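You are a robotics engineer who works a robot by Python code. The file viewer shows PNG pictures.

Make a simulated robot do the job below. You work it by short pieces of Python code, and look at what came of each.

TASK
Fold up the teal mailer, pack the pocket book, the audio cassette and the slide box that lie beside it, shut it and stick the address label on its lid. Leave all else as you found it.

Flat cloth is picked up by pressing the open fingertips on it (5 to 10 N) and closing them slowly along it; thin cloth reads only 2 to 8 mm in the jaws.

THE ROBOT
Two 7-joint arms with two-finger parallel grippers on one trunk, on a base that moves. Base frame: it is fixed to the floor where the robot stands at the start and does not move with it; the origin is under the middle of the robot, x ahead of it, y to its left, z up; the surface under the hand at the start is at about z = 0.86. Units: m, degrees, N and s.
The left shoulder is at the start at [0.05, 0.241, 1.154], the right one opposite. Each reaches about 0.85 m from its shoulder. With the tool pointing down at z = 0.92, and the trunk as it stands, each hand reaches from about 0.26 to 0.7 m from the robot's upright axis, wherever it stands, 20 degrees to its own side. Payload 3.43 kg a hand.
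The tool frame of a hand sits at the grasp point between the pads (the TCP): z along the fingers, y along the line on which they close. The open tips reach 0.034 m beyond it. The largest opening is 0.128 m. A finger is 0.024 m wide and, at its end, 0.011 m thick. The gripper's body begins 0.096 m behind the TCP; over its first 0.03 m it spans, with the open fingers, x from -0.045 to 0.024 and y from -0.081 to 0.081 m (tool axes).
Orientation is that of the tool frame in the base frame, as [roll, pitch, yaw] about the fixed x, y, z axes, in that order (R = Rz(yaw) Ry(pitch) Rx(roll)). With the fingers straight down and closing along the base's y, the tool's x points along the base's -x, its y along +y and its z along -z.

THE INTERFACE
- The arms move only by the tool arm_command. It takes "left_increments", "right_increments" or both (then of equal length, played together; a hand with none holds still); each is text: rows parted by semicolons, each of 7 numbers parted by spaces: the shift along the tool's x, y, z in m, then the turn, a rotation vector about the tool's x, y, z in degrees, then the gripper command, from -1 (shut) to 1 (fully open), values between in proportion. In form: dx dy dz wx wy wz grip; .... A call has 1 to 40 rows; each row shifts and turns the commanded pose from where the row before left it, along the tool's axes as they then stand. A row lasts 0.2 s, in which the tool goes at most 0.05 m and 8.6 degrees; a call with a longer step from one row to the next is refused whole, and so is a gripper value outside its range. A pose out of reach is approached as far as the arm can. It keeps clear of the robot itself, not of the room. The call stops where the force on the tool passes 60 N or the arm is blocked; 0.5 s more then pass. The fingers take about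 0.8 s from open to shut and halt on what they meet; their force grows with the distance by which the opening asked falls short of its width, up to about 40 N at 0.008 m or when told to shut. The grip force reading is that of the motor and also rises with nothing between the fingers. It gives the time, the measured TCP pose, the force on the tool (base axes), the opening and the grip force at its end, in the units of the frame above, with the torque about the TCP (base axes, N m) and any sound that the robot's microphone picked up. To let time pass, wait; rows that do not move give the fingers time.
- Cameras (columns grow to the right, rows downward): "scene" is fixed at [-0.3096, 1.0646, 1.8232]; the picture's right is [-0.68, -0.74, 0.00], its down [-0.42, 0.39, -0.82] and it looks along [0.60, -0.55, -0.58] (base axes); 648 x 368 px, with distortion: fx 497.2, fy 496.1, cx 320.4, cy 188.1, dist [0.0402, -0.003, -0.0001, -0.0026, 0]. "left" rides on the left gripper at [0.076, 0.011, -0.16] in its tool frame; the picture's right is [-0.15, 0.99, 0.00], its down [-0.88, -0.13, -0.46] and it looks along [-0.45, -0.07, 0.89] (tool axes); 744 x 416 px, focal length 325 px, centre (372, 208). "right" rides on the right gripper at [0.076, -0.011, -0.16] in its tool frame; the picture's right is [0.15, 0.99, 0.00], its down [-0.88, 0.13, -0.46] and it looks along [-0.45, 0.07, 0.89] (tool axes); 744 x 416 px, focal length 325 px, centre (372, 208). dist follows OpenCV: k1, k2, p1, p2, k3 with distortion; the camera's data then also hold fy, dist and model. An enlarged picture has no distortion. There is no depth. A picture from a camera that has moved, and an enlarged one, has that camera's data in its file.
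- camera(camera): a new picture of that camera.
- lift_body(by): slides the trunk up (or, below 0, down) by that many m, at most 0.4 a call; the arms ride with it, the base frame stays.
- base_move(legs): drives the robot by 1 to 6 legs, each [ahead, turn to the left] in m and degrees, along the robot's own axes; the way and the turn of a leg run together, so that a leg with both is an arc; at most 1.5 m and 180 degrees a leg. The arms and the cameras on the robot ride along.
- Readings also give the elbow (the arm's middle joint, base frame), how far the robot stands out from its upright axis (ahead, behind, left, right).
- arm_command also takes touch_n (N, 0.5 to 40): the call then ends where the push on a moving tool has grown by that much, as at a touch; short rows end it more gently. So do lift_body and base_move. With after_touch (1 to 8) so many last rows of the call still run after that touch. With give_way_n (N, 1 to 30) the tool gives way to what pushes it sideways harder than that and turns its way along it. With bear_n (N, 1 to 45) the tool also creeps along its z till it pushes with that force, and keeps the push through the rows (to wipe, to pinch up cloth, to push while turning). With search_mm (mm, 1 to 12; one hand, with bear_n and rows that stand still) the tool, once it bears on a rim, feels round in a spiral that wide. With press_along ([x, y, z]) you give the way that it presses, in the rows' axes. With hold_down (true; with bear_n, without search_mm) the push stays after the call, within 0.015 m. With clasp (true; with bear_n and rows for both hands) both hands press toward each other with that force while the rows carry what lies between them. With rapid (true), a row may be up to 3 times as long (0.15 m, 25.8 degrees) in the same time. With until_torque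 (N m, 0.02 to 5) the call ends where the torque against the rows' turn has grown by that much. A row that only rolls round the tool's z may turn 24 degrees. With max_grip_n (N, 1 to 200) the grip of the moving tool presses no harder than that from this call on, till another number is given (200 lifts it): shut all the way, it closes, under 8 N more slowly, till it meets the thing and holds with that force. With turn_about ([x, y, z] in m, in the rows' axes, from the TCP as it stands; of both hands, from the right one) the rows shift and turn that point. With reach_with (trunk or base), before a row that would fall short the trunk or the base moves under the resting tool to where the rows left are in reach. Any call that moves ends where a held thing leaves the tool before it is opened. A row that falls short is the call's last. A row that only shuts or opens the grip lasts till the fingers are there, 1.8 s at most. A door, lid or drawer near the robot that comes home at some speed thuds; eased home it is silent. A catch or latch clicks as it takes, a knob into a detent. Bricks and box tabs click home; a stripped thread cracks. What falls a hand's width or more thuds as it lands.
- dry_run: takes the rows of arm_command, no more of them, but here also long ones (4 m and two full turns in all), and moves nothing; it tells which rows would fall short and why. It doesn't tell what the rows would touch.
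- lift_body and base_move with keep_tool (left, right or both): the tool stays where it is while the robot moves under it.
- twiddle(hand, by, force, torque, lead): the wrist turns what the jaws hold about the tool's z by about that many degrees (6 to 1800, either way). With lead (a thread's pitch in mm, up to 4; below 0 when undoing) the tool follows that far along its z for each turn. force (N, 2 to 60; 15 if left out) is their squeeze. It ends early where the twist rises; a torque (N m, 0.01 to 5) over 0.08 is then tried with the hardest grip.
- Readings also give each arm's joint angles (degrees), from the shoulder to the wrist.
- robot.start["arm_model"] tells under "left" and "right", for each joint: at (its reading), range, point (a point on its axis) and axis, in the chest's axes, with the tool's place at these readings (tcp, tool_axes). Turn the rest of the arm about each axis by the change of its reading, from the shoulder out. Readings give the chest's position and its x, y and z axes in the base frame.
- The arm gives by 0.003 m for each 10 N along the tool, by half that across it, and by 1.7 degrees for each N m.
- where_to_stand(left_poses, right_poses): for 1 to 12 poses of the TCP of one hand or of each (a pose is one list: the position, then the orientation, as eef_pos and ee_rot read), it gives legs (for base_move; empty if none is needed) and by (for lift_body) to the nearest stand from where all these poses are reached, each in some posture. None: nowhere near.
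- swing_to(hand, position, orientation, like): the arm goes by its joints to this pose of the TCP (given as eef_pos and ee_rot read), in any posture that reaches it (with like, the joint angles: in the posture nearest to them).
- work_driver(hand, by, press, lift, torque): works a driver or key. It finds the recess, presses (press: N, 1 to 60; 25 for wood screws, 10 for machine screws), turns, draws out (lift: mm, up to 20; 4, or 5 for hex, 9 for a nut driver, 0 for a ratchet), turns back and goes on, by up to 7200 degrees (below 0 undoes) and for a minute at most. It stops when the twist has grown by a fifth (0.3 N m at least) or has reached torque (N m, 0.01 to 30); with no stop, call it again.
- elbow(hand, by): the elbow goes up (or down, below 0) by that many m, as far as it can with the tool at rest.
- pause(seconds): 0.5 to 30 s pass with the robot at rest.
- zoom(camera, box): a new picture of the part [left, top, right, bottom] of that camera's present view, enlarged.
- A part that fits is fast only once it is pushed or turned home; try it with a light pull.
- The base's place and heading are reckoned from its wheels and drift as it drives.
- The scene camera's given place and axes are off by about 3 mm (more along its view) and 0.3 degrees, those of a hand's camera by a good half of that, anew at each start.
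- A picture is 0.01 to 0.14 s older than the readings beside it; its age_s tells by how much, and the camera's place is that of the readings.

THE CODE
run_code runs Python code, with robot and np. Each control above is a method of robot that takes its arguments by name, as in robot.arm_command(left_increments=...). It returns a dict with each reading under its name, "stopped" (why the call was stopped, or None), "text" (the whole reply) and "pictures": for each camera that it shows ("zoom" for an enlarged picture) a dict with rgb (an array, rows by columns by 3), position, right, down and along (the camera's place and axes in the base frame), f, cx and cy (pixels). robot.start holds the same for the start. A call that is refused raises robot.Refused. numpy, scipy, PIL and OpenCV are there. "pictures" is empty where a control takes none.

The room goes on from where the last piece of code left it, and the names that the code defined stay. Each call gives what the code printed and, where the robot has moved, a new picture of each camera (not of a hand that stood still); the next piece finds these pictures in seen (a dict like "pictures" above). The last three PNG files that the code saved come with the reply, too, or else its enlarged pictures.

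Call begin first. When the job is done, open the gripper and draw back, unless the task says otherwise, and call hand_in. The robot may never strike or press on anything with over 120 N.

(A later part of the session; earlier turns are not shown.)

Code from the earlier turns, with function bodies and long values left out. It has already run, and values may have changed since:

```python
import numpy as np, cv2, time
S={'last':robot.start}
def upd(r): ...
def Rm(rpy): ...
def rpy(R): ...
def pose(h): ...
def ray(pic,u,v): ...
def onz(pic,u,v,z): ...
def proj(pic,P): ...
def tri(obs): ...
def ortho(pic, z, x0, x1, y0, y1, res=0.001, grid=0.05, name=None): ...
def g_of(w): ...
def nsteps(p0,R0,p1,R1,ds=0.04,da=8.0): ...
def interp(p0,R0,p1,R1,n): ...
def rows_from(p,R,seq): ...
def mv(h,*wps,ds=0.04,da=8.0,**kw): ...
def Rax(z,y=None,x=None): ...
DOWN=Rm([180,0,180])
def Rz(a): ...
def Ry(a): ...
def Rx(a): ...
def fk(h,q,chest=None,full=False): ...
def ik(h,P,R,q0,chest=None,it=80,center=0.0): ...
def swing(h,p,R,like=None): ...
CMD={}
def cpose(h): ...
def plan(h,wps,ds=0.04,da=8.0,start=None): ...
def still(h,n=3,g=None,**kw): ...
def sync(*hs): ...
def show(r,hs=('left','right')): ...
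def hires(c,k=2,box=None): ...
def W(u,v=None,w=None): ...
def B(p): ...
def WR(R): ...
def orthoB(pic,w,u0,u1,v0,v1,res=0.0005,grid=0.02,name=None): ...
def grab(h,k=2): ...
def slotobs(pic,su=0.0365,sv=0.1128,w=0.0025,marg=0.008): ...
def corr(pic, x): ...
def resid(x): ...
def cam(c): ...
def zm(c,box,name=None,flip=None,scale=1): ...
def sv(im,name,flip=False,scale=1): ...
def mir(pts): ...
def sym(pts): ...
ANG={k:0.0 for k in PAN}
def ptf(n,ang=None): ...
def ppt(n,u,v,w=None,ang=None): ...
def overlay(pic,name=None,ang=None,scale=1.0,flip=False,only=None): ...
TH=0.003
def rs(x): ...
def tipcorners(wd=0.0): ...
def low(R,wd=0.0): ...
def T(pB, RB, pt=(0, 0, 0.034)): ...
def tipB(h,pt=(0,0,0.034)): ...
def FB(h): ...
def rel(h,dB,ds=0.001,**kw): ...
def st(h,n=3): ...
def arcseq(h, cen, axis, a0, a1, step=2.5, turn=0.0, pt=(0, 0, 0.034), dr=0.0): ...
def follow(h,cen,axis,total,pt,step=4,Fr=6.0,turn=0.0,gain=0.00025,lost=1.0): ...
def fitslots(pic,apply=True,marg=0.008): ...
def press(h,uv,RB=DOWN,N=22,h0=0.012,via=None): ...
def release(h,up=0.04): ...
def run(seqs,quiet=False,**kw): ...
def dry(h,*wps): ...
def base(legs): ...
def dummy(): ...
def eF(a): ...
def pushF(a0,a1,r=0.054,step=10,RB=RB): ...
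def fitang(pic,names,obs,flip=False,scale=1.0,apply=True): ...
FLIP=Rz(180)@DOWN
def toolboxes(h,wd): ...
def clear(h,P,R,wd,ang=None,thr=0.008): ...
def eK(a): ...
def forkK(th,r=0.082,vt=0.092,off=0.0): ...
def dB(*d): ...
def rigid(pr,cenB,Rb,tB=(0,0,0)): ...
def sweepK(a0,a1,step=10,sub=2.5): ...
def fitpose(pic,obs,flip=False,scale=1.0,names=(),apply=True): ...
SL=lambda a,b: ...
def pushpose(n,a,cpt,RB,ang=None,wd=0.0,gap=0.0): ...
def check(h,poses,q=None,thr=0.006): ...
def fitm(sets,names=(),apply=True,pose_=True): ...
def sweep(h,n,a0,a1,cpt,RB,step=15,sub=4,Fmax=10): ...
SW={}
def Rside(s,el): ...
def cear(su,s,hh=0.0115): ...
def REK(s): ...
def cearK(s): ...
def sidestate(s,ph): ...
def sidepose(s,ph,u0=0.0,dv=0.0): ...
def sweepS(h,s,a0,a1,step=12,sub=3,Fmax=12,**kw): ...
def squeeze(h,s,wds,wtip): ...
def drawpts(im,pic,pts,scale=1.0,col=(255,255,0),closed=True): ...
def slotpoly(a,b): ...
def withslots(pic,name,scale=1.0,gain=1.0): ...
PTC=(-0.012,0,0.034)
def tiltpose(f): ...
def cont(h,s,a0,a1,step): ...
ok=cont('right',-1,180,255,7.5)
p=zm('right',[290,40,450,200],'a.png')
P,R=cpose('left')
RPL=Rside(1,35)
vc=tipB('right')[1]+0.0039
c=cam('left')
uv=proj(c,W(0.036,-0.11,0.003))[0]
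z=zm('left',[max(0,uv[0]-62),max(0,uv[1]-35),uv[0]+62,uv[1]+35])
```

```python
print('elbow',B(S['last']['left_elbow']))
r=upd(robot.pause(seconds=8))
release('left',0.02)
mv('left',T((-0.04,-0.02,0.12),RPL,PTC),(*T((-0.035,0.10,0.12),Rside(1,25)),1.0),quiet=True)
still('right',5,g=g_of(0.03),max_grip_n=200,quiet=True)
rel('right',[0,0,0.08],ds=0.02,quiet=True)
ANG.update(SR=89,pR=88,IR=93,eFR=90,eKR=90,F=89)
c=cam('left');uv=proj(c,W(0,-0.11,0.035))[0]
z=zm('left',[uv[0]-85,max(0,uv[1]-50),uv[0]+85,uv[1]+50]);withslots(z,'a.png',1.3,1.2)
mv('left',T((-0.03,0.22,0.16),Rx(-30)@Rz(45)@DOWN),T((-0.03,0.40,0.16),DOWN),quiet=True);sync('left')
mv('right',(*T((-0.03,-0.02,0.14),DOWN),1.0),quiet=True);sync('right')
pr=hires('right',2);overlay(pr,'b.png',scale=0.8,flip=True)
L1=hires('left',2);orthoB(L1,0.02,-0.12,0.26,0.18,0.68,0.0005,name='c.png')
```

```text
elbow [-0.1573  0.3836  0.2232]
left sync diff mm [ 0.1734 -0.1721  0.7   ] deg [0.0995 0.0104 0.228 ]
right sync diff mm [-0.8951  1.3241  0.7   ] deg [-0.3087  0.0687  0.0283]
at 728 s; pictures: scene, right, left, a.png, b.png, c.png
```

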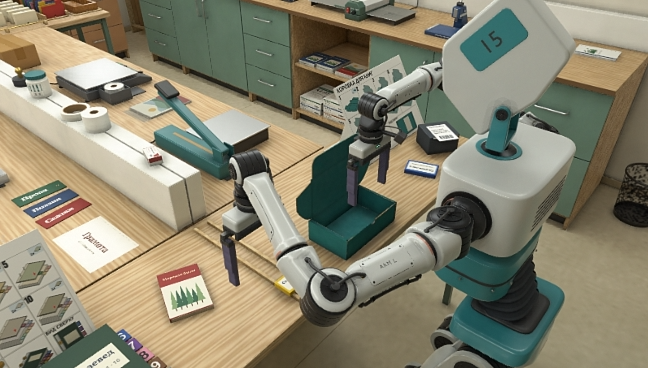

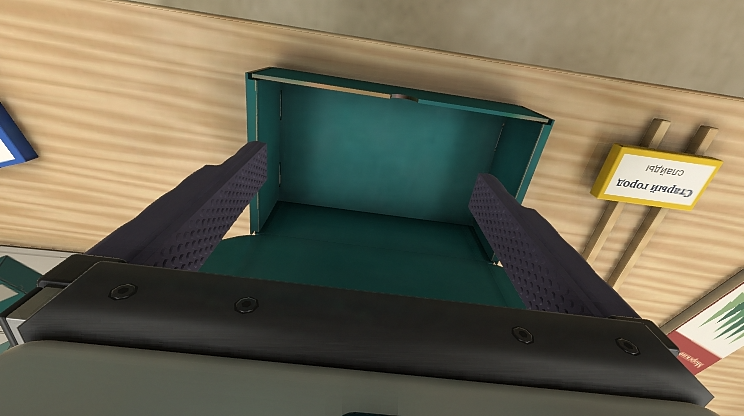

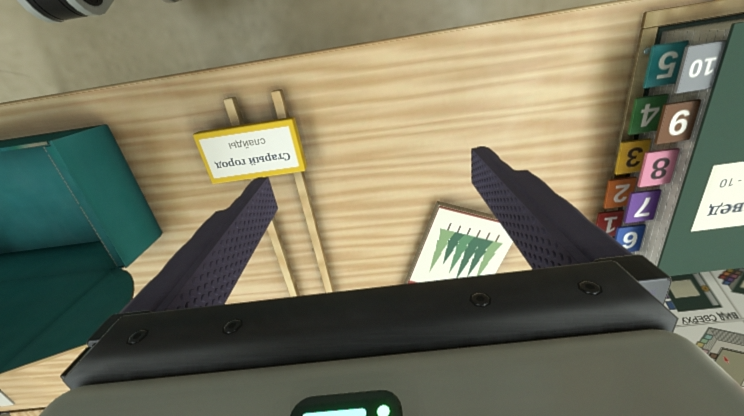

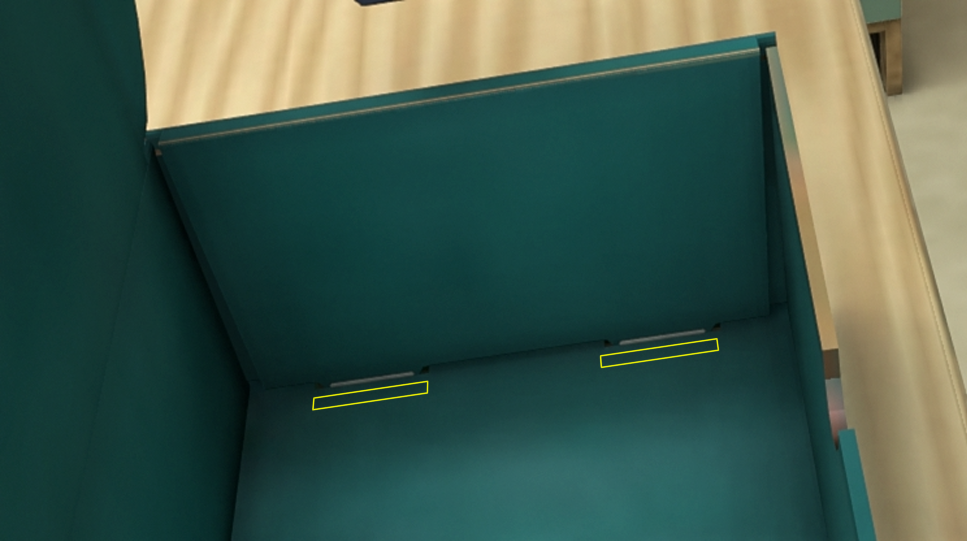

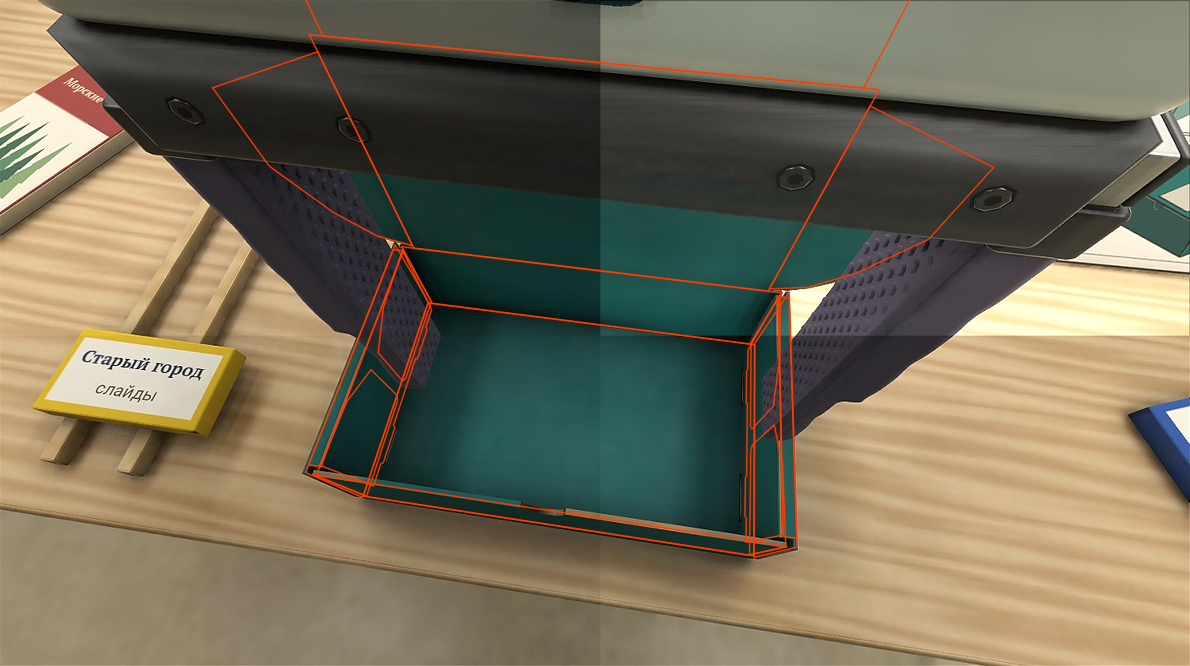

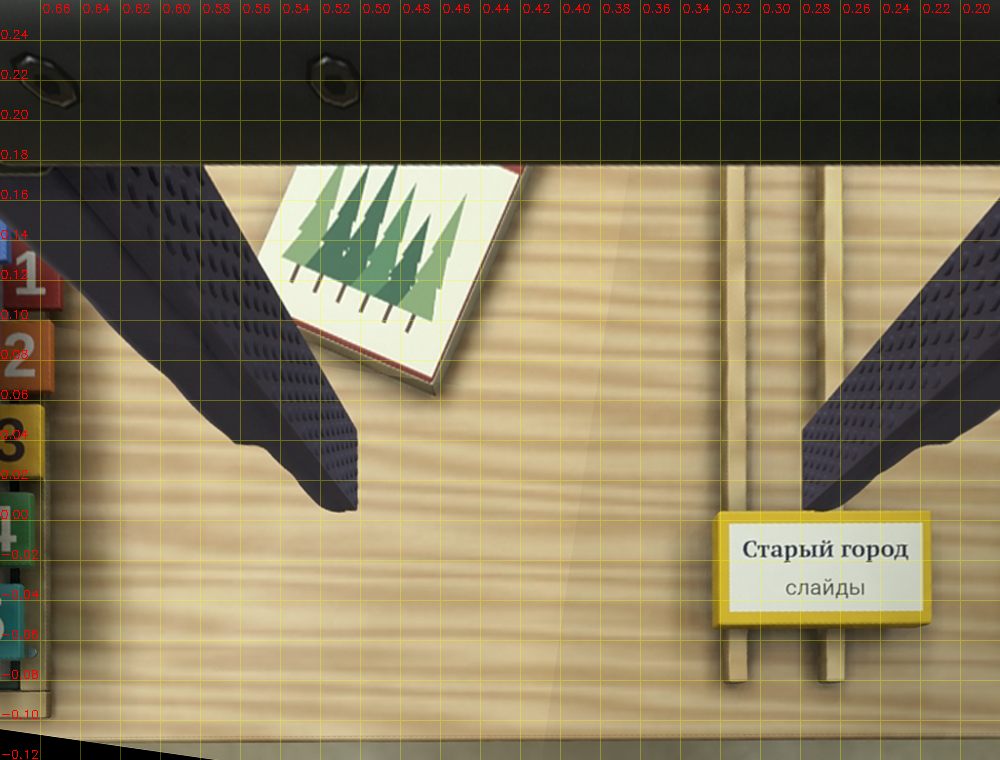

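```python
r=run({'left':plan('left',[(*T((0.11,0.47,0.13),DOWN),1.0)]),'right':plan('right',[T((-0.02,-0.12,0.16),DOWN),T((0.0,-0.42,0.13),DOWN)])},quiet=True);sync('left','right')
L2=hires('left',2);R2=hires('right',2)
orthoB(L2,0.02,0.03,0.28,0.36,0.62,0.0003,name='a.png')
orthoB(R2,0.017,-0.12,0.2,-0.70,-0.33,0.0004,name='b.png')
SCB=zm('scene',[140,250,230,330],'c.png',scale=1.4)
```

```text
t=729.6 stop=None
 left p=[0.4658, 0.6402, 1.0383] r=[-179.8, 0.2, -173.9] F=[-0.3, -0.4, -0.6] T=[-0.01, 0.01, -0.03] w=0.1274 gf=0.0 q=[  96   71  -78   78  -91  108 -172]
 right p=[0.4657, 0.0818, 1.0525] r=[179.4, 0.2, -173.9] F=[0.0, -0.3, -0.2] T=[-0.01, -0.01, -0.01] w=0.1281 gf=0.1 q=[ 115   22  -96  102  -66   88 -101] 
  >> left hand out of reach, approached as far as the arm can: row 3 (row 3: joint 7 at its end (1 is at the shoulder); short by 0.04 m and 0.0 degrees)
Traceback (most recent call last):
  File "code75", line 2, in <module>
    r=run({'left':plan('left',[(*T((0.11,0.47,0.13),DOWN),1.0)]),'right':plan('right',[T((-0.02,-0.12,0.16),DOWN),T((0.0,-0.42,0.13),DOWN)])},quiet=True);sync('left','right')
  File "code25", line 33, in run
    if oor and STRICT[0]: raise RuntimeError('out of reach')
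                          ^^^^^^^^^^^^^^^^^^^^^^^^^^^^^^^^^^
RuntimeError: out of reach
at 730 s; pictures: scene, right, left
```

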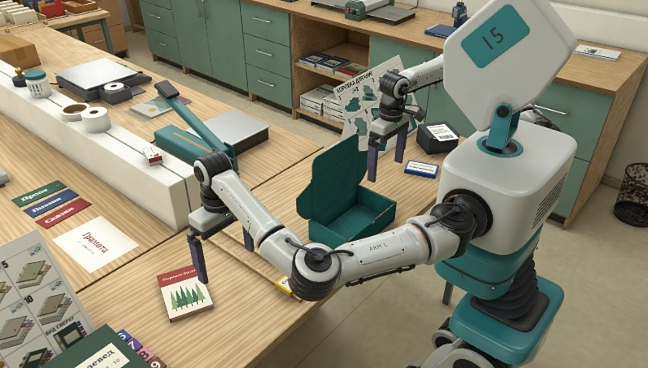

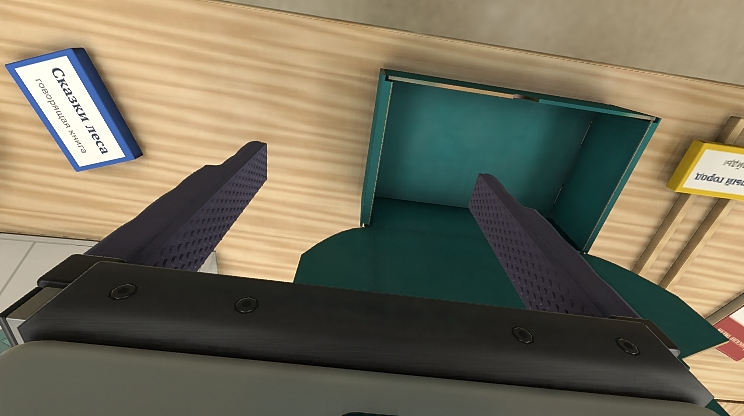

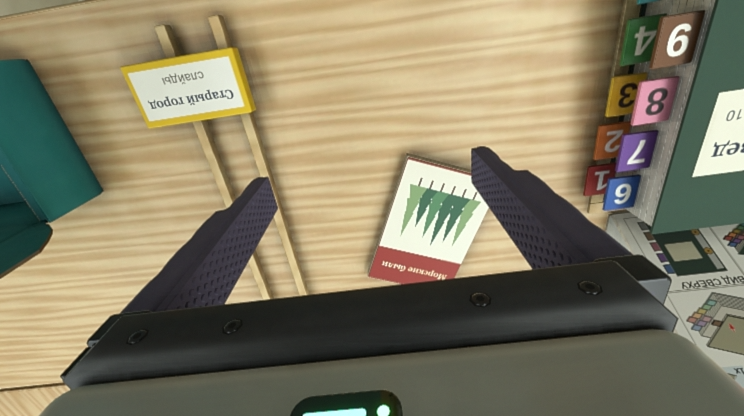

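```python
sync('left','right')
mv('left',T((0.04,0.43,0.13),Rz(60)@DOWN),T((0.11,0.44,0.12),Rz(120)@DOWN),T((0.12,0.45,0.12),Rz(156)@DOWN),quiet=True)
mv('right',T((-0.02,-0.25,0.16),DOWN),T((0.0,-0.42,0.13),DOWN),quiet=True);sync('left','right')
L2=hires('left',2);R2=hires('right',2)
orthoB(L2,0.02,0.03,0.28,0.36,0.62,0.0003,name='a.png')
orthoB(R2,0.017,-0.12,0.2,-0.70,-0.33,0.0004,name='b.png')
SCB=zm('scene',[140,250,230,330],'c.png',scale=1.4)
```

```text
left sync diff mm [1.9 0.5 0.4] deg [0. 0. 0.]
right sync diff mm [ 0.1  0.  -0.4] deg [-0.2094  0.0785 -0.2005]
left sync diff mm [-0.4242 -0.4556 -0.2   ] deg [ 0.189   0.2535 -0.2722]
right sync diff mm [1.0399 0.0562 1.6   ] deg [-0.0103  0.0995  0.128 ]
at 738 s; pictures: scene, right, left, a.png, b.png, c.png
```

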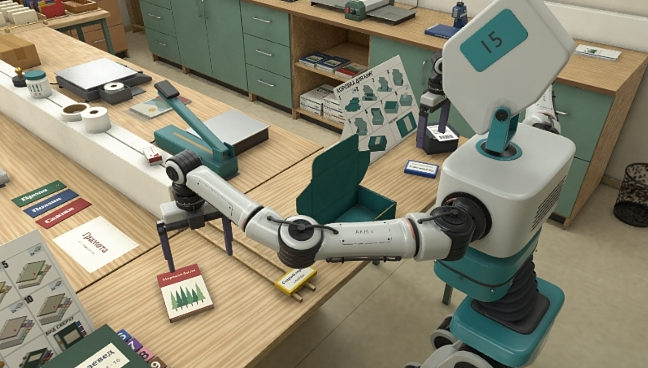

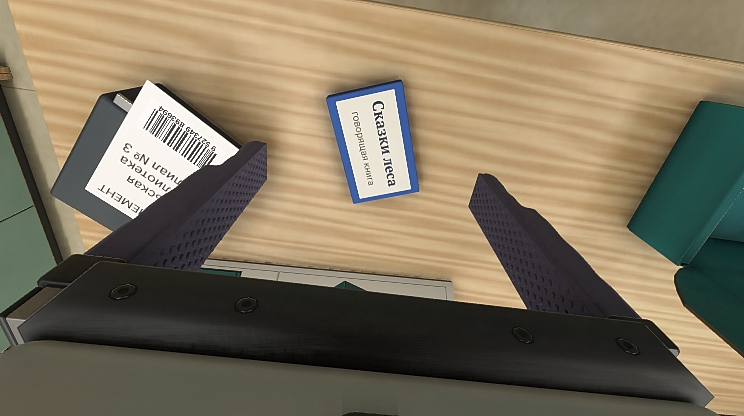

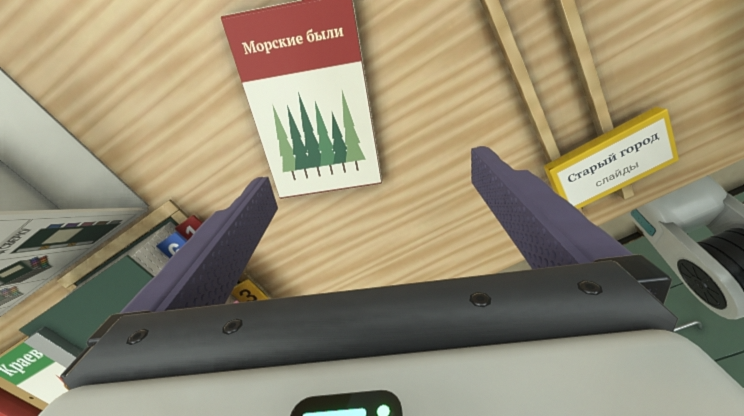

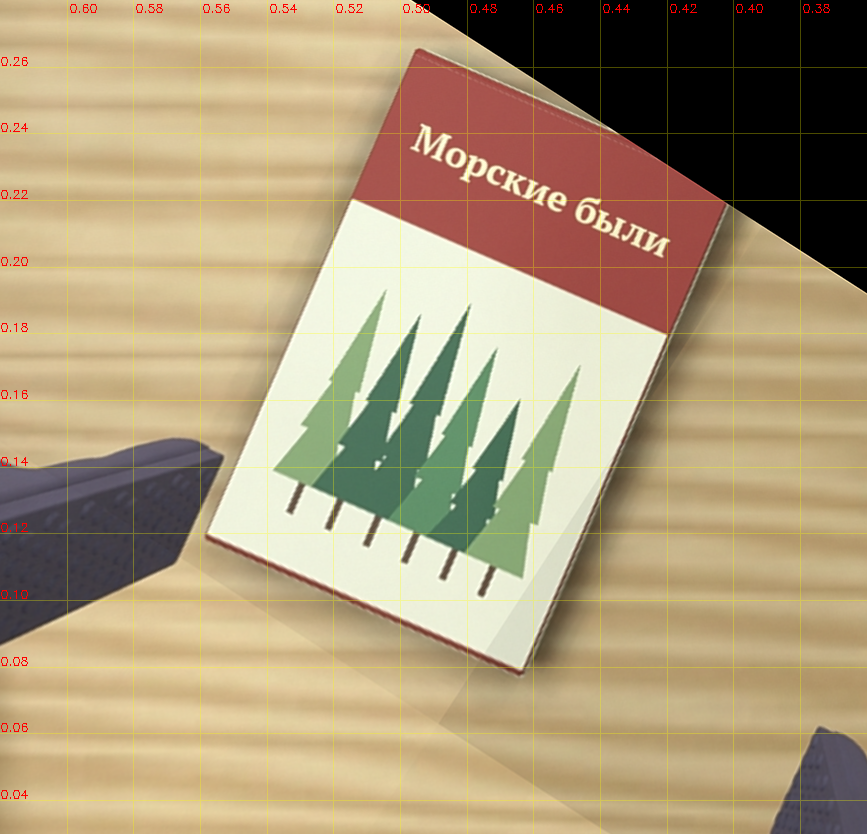

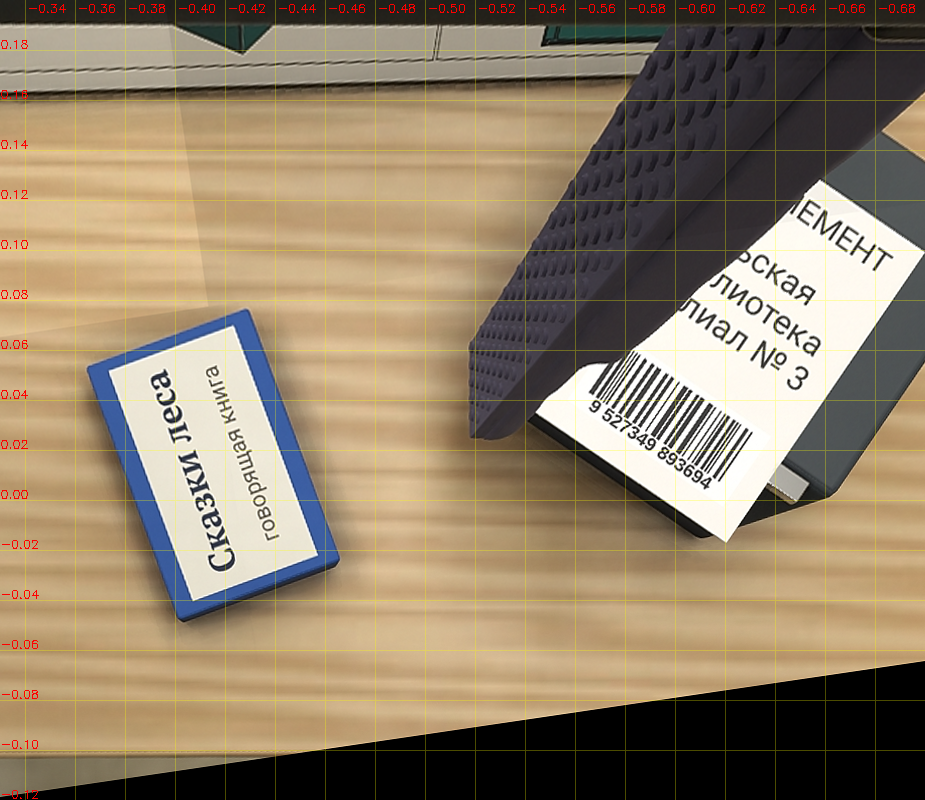

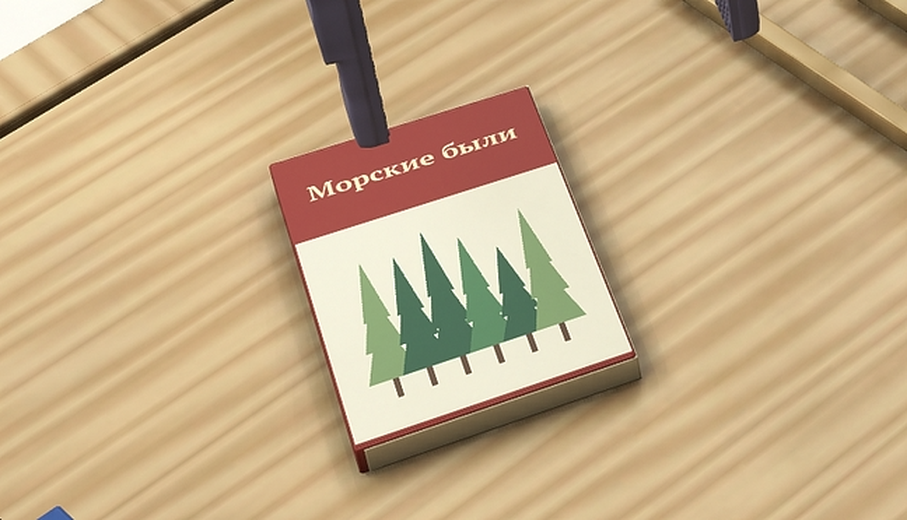

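```python
def pushpose(n,a,cpt,RB,ang=None,wd=0.0,gap=0.0):
    A=dict(ANG if ang is None else ang);A[n]=a
    sd=SW.get('side',1)
    Rp,t=ptf(n,A);nn=Rp[:,2]*sd;C=Rp@np.array([cpt[0],cpt[1],0.0 if sd>0 else TH])+t
    sup=((tipcorners(wd)-[0,0,0.034])@RB.T@nn).max()-0.001
    return T(C-nn*(sup+gap),RB),A
RHr=Rx(25)@DOWN
mv('right',(*T((-0.04,-0.2,0.14),RHr),-1),T((-0.04,-0.085,0.10),RHr),quiet=True)
print(clear('right',*T((-0.04,-0.055,0.008),RHr),0.0))
mv('right',T((-0.04,-0.055,0.025),RHr),ds=0.015,quiet=True)
press('right',(-0.04,-0.055),RHr,N=14)
SW['side']=-1;RLp=Ry(-45)@Rx(-15)@DOWN;c=(0.1385+0.11,0.05)
ANG['lid']=0
check('left',[(a,pushpose('lid',a,c,RLp)[0],0.0,pushpose('lid',a,c,RLp)[1]) for a in (10,0,-25,-50)],np.array([100,50,-95,110,-70,60,-120.]))
(P,R),_=pushpose('lid',12,c,RLp)
mv('left',(*T((0.02,0.35,0.17),Rz(100)@DOWN),-1),T((-0.02,0.25,0.2),Rz(30)@DOWN),(P+dB(-0.03,0.06,0.01),R),(P,R),quiet=True);sync('left')
sweep('left','lid',12,-45,c,RLp,step=8,Fmax=5)
p=zm('scene',[260,110,440,270],'a.png')
```

```text
{'tip+/floor': 5.1, 'tip-/floor': 0.6, 'tip+/table': 8.0, 'tip-/table': 3.4}
right sync diff mm [ 0.7017 -1.0428 -1.0055] deg [ 0.1095 -0.0895 -0.2719]
  (touch)
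right holds at [-0.04   -0.0554  0.0048] [-0.6946 -2.8439 14.8   ]
10 [ 123.   57. -107.  143. -115.   64.  -91.]  {'tip+/lid': -0.4, 'tip-/lid': 2.0}
0 [ 123.   56. -107.  139. -115.   63.  -93.]  {'tip+/lid': 0.5, 'tip-/lid': 1.7}
-25 [ 119.   52. -109.  129. -116.   58.  -99.]  {'tip+/lid': -0.0, 'tip-/lid': 2.5}
-50 [ 114.   49. -111.  121. -120.   52. -100.]  {'tip+/lid': 0.0, 'tip-/lid': 2.5}
t=754.0 stop=None
 left p=[0.4393, 0.343, 1.0713] r=[-166.1, 37.2, -169.0] F=[0.0, -0.5, -0.2] T=[0.01, 0.0, 0.0] w=0.0002 gf=31.2 q=[ 105   74  -78  144  -98   79 -108] 
  >> left hand out of reach, approached as far as the arm can: row 23 (row 23: joint 4 at its end (1 is at the shoulder); short by 0.005 m and 2.0 degrees)
Traceback (most recent call last):
  File "code77", line 17, in <module>
    mv('left',(*T((0.02,0.35,0.17),Rz(100)@DOWN),-1),T((-0.02,0.25,0.2),Rz(30)@DOWN),(P+dB(-0.03,0.06,0.01),R),(P,R),quiet=True);sync('left')
    ~~^^^^^^^^^^^^^^^^^^^^^^^^^^^^^^^^^^^^^^^^^^^^^^^^^^^^^^^^^^^^^^^^^^^^^^^^^^^^^^^^^^^^^^^^^^^^^^^^^^^^^^^^^^^^^^^^^^^^^^^^^^
  File "code3", line 44, in mv
    return run({h:plan(h,wps,ds,da)},**kw)
  File "code25", line 33, in run
    if oor and STRICT[0]: raise RuntimeError('out of reach')
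                          ^^^^^^^^^^^^^^^^^^^^^^^^^^^^^^^^^^
RuntimeError: out of reach
at 754 s; pictures: scene, right, left
```

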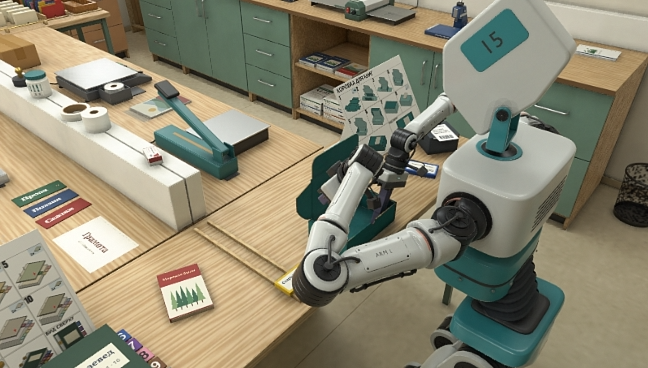

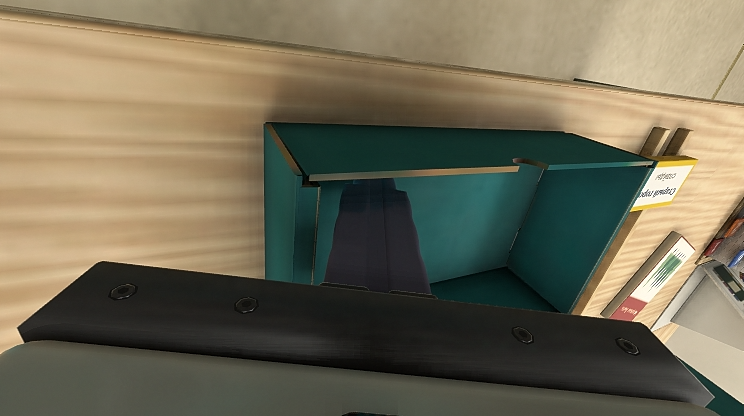

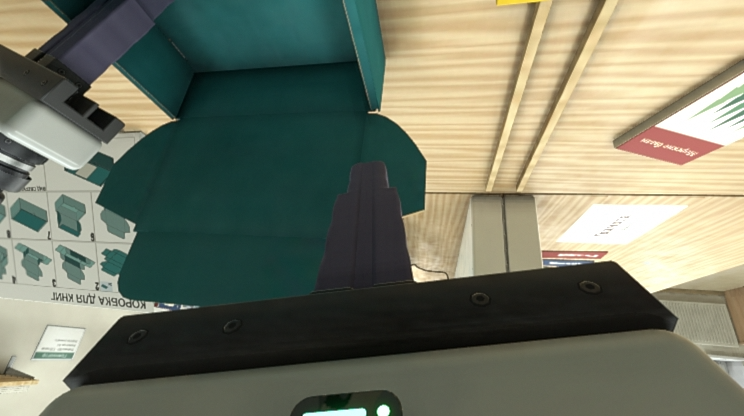

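```python
sync('left')
RLp=Ry(-35)@Rx(-15)@DOWN
(P,R),_=pushpose('lid',8,c,RLp)
mv('left',(P+dB(0,0.04,0),R),(P,R),quiet=True);sync('left')
ok=sweep('left','lid',8,-45,c,RLp,step=7,Fmax=5)
for i in range(3):
    r=upd(robot.pause(seconds=10));print(FB('left').round(2))
p=zm('scene',[260,110,440,270],'a.png')
sweep('left','lid',SW['a'],0,c,RLp,step=9,Fmax=5)
pl=cam('left');ANG['lid']=-18;overlay(pl,'b.png',scale=1.4,flip=True)
```

```text
left sync diff mm [-0.1  0.5  0.5] deg [0. 0. 0.]
left sync diff mm [ 0.8539 -1.6835  0.7059] deg [ 0.1927 -0.2822 -0.1568]
lid 1:-0.2/0.7 -5:-1.2/1.6 -12:-0.7/0.9 -18:-2.2/2.4 -25:-1.8/2.0 -32:-1.9/2.0 -38:-1.6/2.1 -45:-2.0/2.7
[-1.15 -0.38  0.7 ]
[-1.56 -0.54  0.6 ]
[-0.73  0.68  1.2 ]
lid -36:-1.6/2.0 -27:-0.0/1.1 -18:-0.4/1.1 -9:0.9/0.9 0:0.2/0.5
at 802 s; pictures: scene, left, a.png, b.png
```

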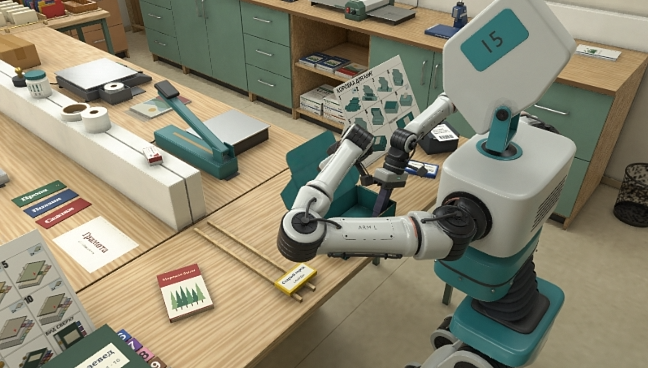

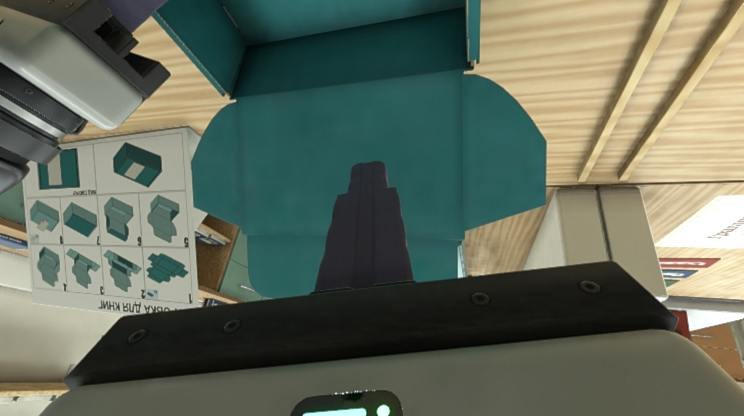

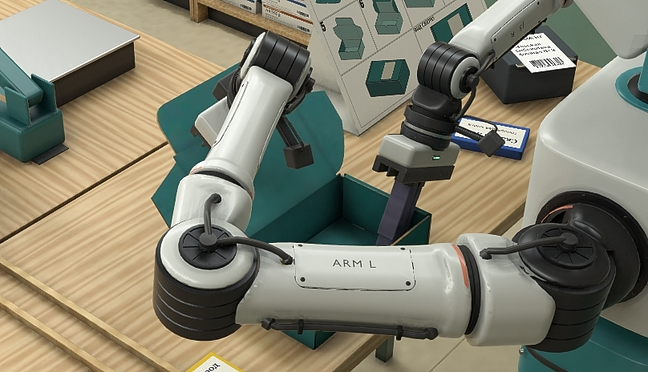

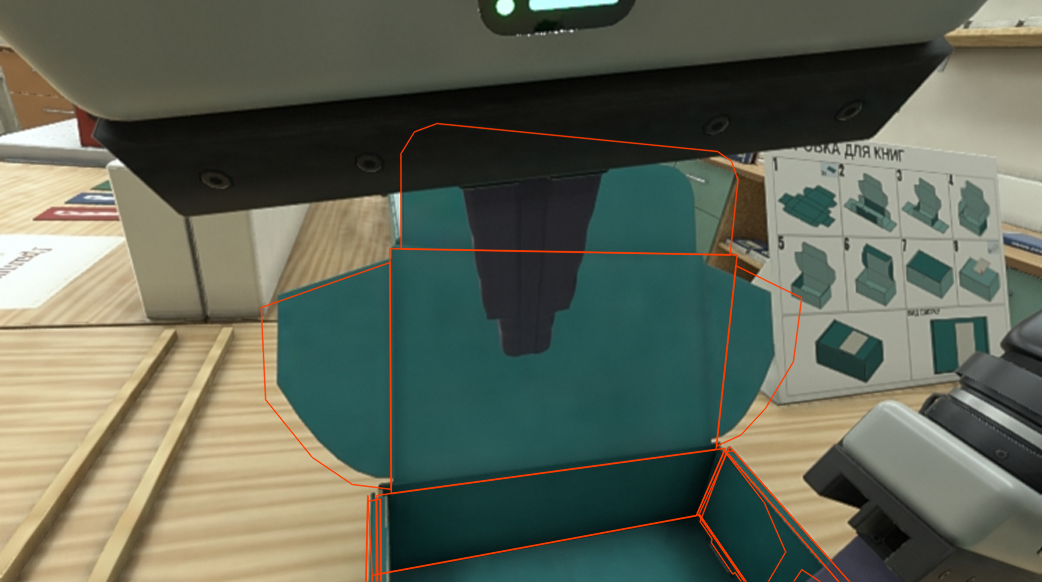

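```python
SW['side']=1
fitm([(pl,True,1.4,[('lid',(0.273,-0.108),(706,256)),('lid',(0.273,0.108),(392,245)),('dL',(0.244,0.167),(278,300)),('dR',(0.244,-0.167),(770,291)),('K',(0.1385,0.1158),(380,486)),('K',(0.1385,-0.1158),(716,443))])],['K','lid'],pose_=False)
release('right',0.09)
mv('right',T((-0.04,-0.2,0.14),DOWN),quiet=True)
mv('left',T((0.02,0.22,0.19),Rz(20)@DOWN),(*T((0.04,0.36,0.15),Rz(100)@DOWN),1.0),quiet=True)
# book centre from the two views
e1=np.array([np.cos(np.radians(-23.3)),np.sin(np.radians(-23.3))]);e2=np.array([-e1[1],e1[0]])
cB=np.array([0.072,0.4635])+e1*0.081+e2*0.0525;print(cB)
RBk=Rz(180-23.3)@DOWN
dry('left',T((cB[0],cB[1],0.06),RBk),T((cB[0],cB[1],0.004),RBk))
```

```text
[-0.     -0.     -0.0015] {'K': 84.1, 'lid': -22.6} res mm [ 1.4  2.5  2.1 -0.7  2.7  0.9 -0.7 -1.1  2.2  0.1 -1.7  0.9 -0.  -0.1 -0.2]
[0.1672 0.4797]
left hand would fall short: row 1, 2 (row 1: the arm is stretched; short by 0.01 m and 3.0 degrees; no clear posture reaches the last pose from here; it does with the base 0.1 m ahead and 0.0 to the left; it does with the tool turned by [7.0, -13.0, 0.0] degrees about the base axes; with reach_with the robot looks for a place from which the rows are in reach)
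at 811 s; pictures: scene, right, left
```

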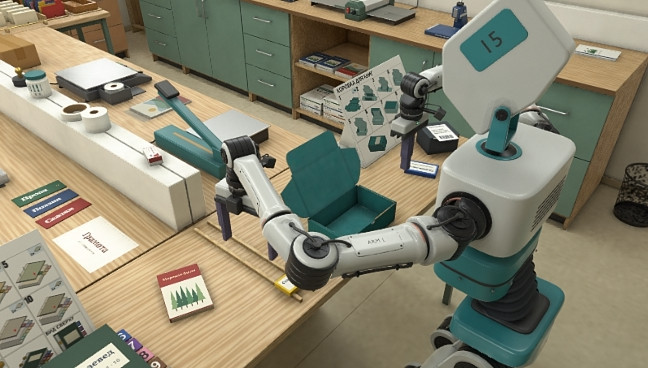

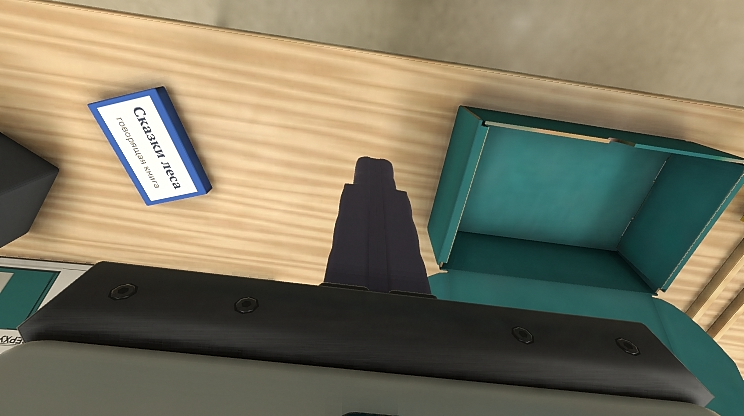

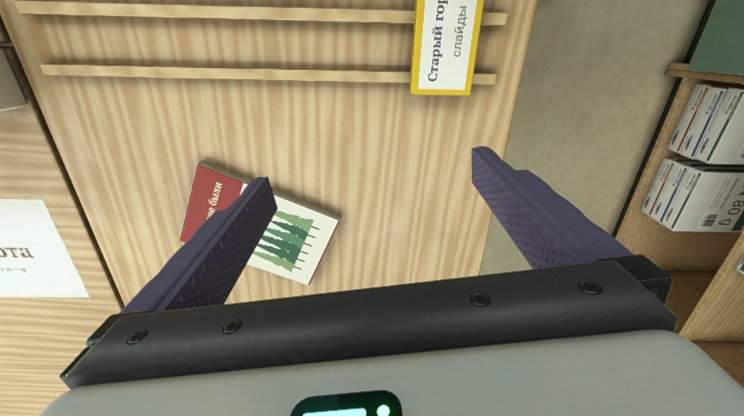

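```python
RBk=Rz(-23.3)@Ry(-6)@FLIP
gB=cB-e1*0.02
mv('left',T((0.10,0.44,0.12),Rz(150)@DOWN),T((gB[0],gB[1],0.045),RBk),quiet=True);sync('left')
L3=hires('left',2);orthoB(L3,0.014,0.03,0.28,0.36,0.62,0.0003,name='a.png')
print(tipB('left'),[tipB('left',(0,s*0.064,0.034)) for s in (1,-1)])
```

```text
left sync diff mm [-0.5414 -0.2553 -1.9137] deg [-0.0701  0.4412  0.0093]
[0.148  0.4874 0.0431] [array([0.1227, 0.4286, 0.0433]), array([0.1733, 0.5462, 0.0428])]
at 815 s; pictures: scene, left, a.png
```

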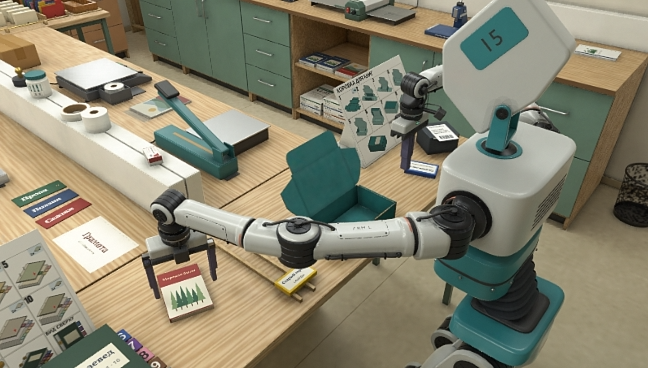

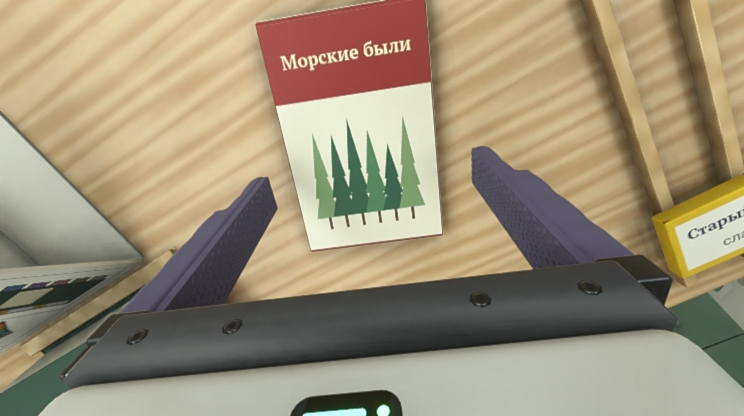

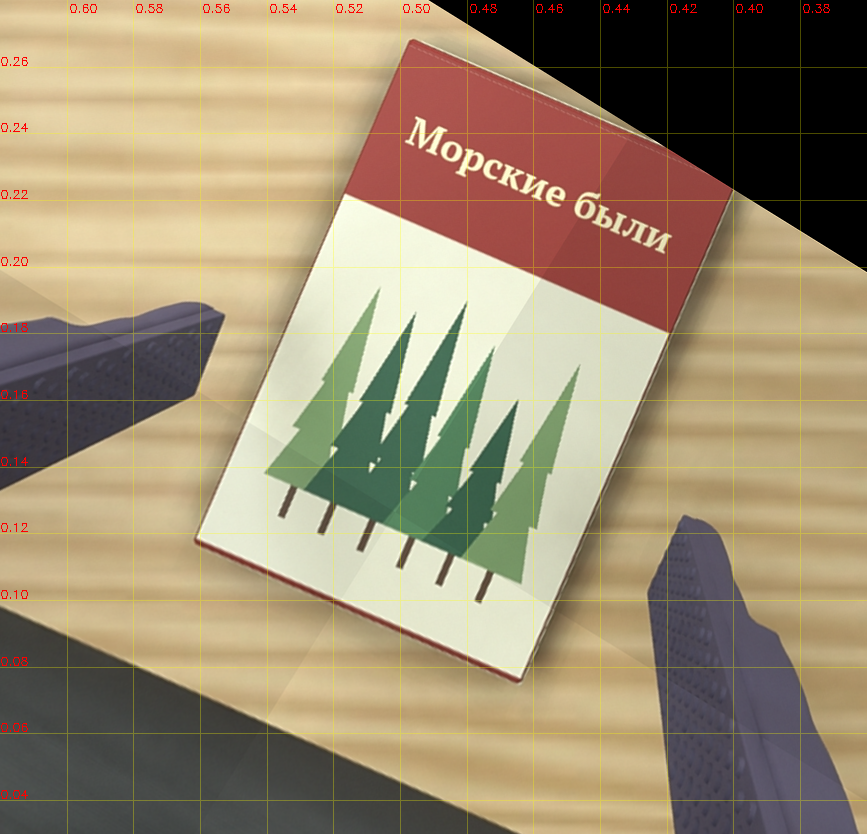

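```python
gB=np.array([0.1495,0.4893])
r=mv('left',T((gB[0],gB[1],0.0042),RBk),ds=0.006,touch_n=4,quiet=True)
still('left',7,g=-1,max_grip_n=25,quiet=True);st('left');print(S['last']['left_finger_force'])
rel('left',[0,0,0.03],ds=0.006,quiet=True);st('left')
RBp=Rz(-90)@Ry(-6)@FLIP
mv('left',T((gB[0]-0.01,gB[1]-0.01,0.11),RBk),T((0.03,0.33,0.125),Rz(-60)@Ry(-6)@FLIP),T((-0.005,0.2,0.125),RBp),T((0.0,0.02,0.10),RBp),ds=0.02,da=5,quiet=True);sync('left');st('left')
mv('right',(*T((-0.0,-0.20,0.11),Rside(-1,28)),1.0),quiet=True);sync('right')
pr=hires('right',2);overlay(pr,'a.png',scale=0.9)
```

```text
left tip [0.151  0.4877 0.0038] F [-0.4  0.4  0.3] T [0.04, 0.0, -0.07] w 0.1067
23.7
left tip [0.1509 0.4897 0.0347] F [-0.8  0.2 -1.4] T [0.0, 0.02, -0.01] w 0.1067
left sync diff mm [-0.9825 -0.2699  0.9863] deg [-0.278  -0.2286  0.051 ]
left tip [-0.0009  0.0197  0.1011] F [-0.2 -0.4 -1.2] T [0.06, 0.0, 0.02] w 0.1067
right sync diff mm [ 1.4821 -1.4255  0.838 ] deg [ 0.3129 -0.1084 -0.1357]
at 834 s; pictures: scene, right, left, a.png
```

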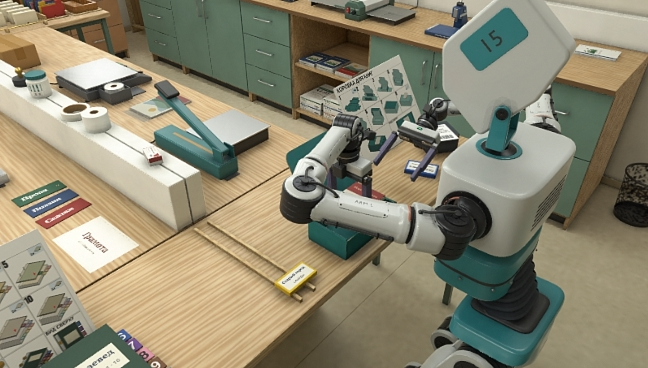

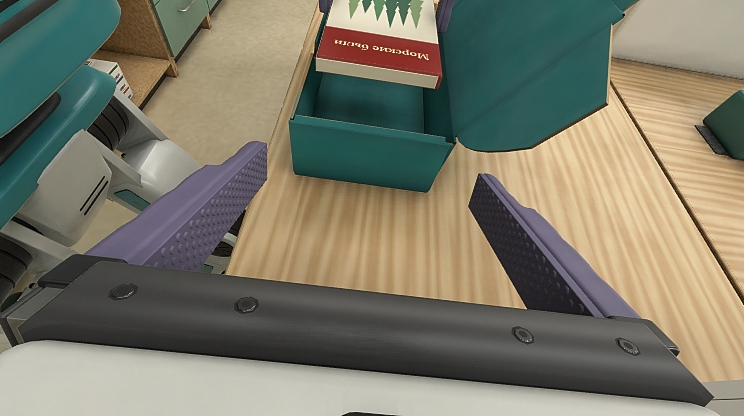

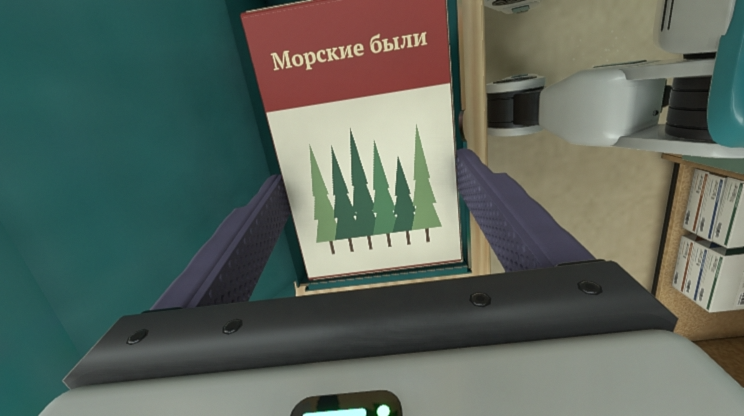

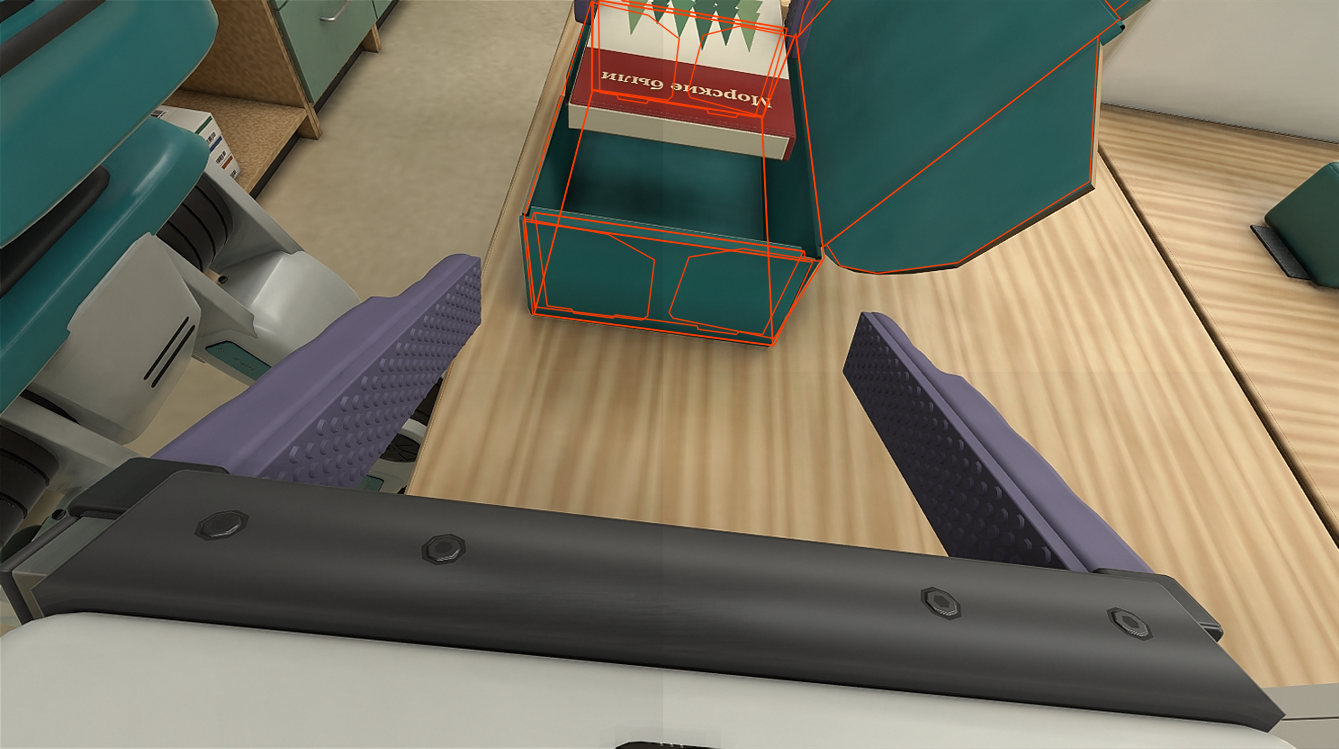

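```python
mv('left',T((0.0015,0.021,0.085),RBp),ds=0.01,quiet=True);sync('left')
mv('left',T((0.0015,0.021,0.08),RBp),ds=0.01,quiet=True)
r=mv('left',T((0.0015,0.021,0.004),RBp),ds=0.004,touch_n=3,quiet=True);st('left')
pr=hires('right',2);overlay(pr,'a.png',scale=0.7)
```

```text
left sync diff mm [ 0.2276  1.182  -1.2137] deg [ 0.1787  0.2182 -0.091 ]
  (touch)
left tip [0.0022 0.0216 0.0121] F [-0.6  0.1 -1.8] T [0.0, 0.03, 0.04] w 0.1067
at 841 s; pictures: scene, left, a.png
```

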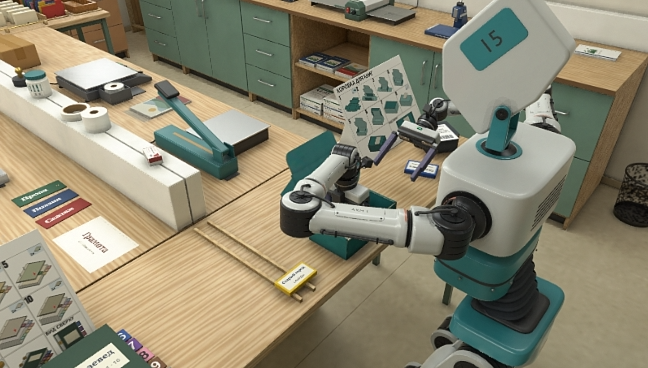

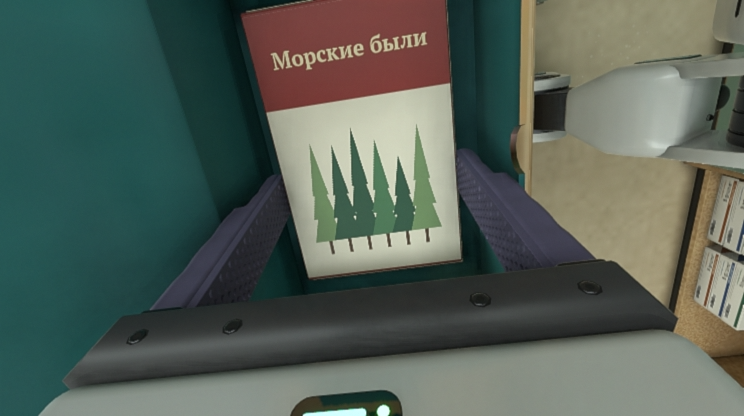

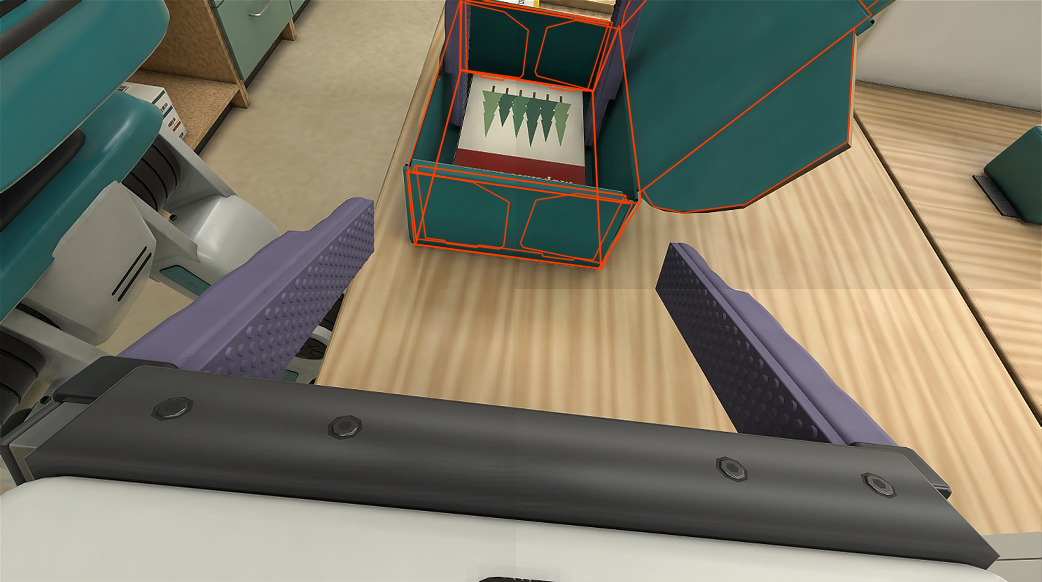

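```python
CMD['left']=pose('left')
for i in range(8):
    rel('left',[0,0,-0.001],quiet=True);r=still('left',quiet=True);print(tipB('left'),FB('left').round(1),r['left_torque'])
    if FB('left')[2]>3: break
```

```text
[0.0011 0.0217 0.0107] [-1.   0.2 -1.3] [0.04, 0.0, 0.02]
[0.001  0.0216 0.0092] [-0.2 -0.5 -0.8] [0.06, -0.01, 0.03]
[0.001  0.0217 0.0089] [-0.7  0.1 -0.2] [0.05, -0.02, -0.01]
[0.002  0.0206 0.0096] [ 0.6  0.6 -0.5] [0.1, 0.06, 0.0]
[0.0024 0.0208 0.008 ] [-0.5 -0.2  0.6] [0.07, 0.05, -0.03]
[0.003  0.0209 0.0065] [0.7 0.4 1.2] [-0.05, 0.04, -0.01]
[0.0029 0.0209 0.0064] [-1.  -0.2  4.1] [-0.04, 0.09, 0.04]
at 850 s; pictures: scene, left
```

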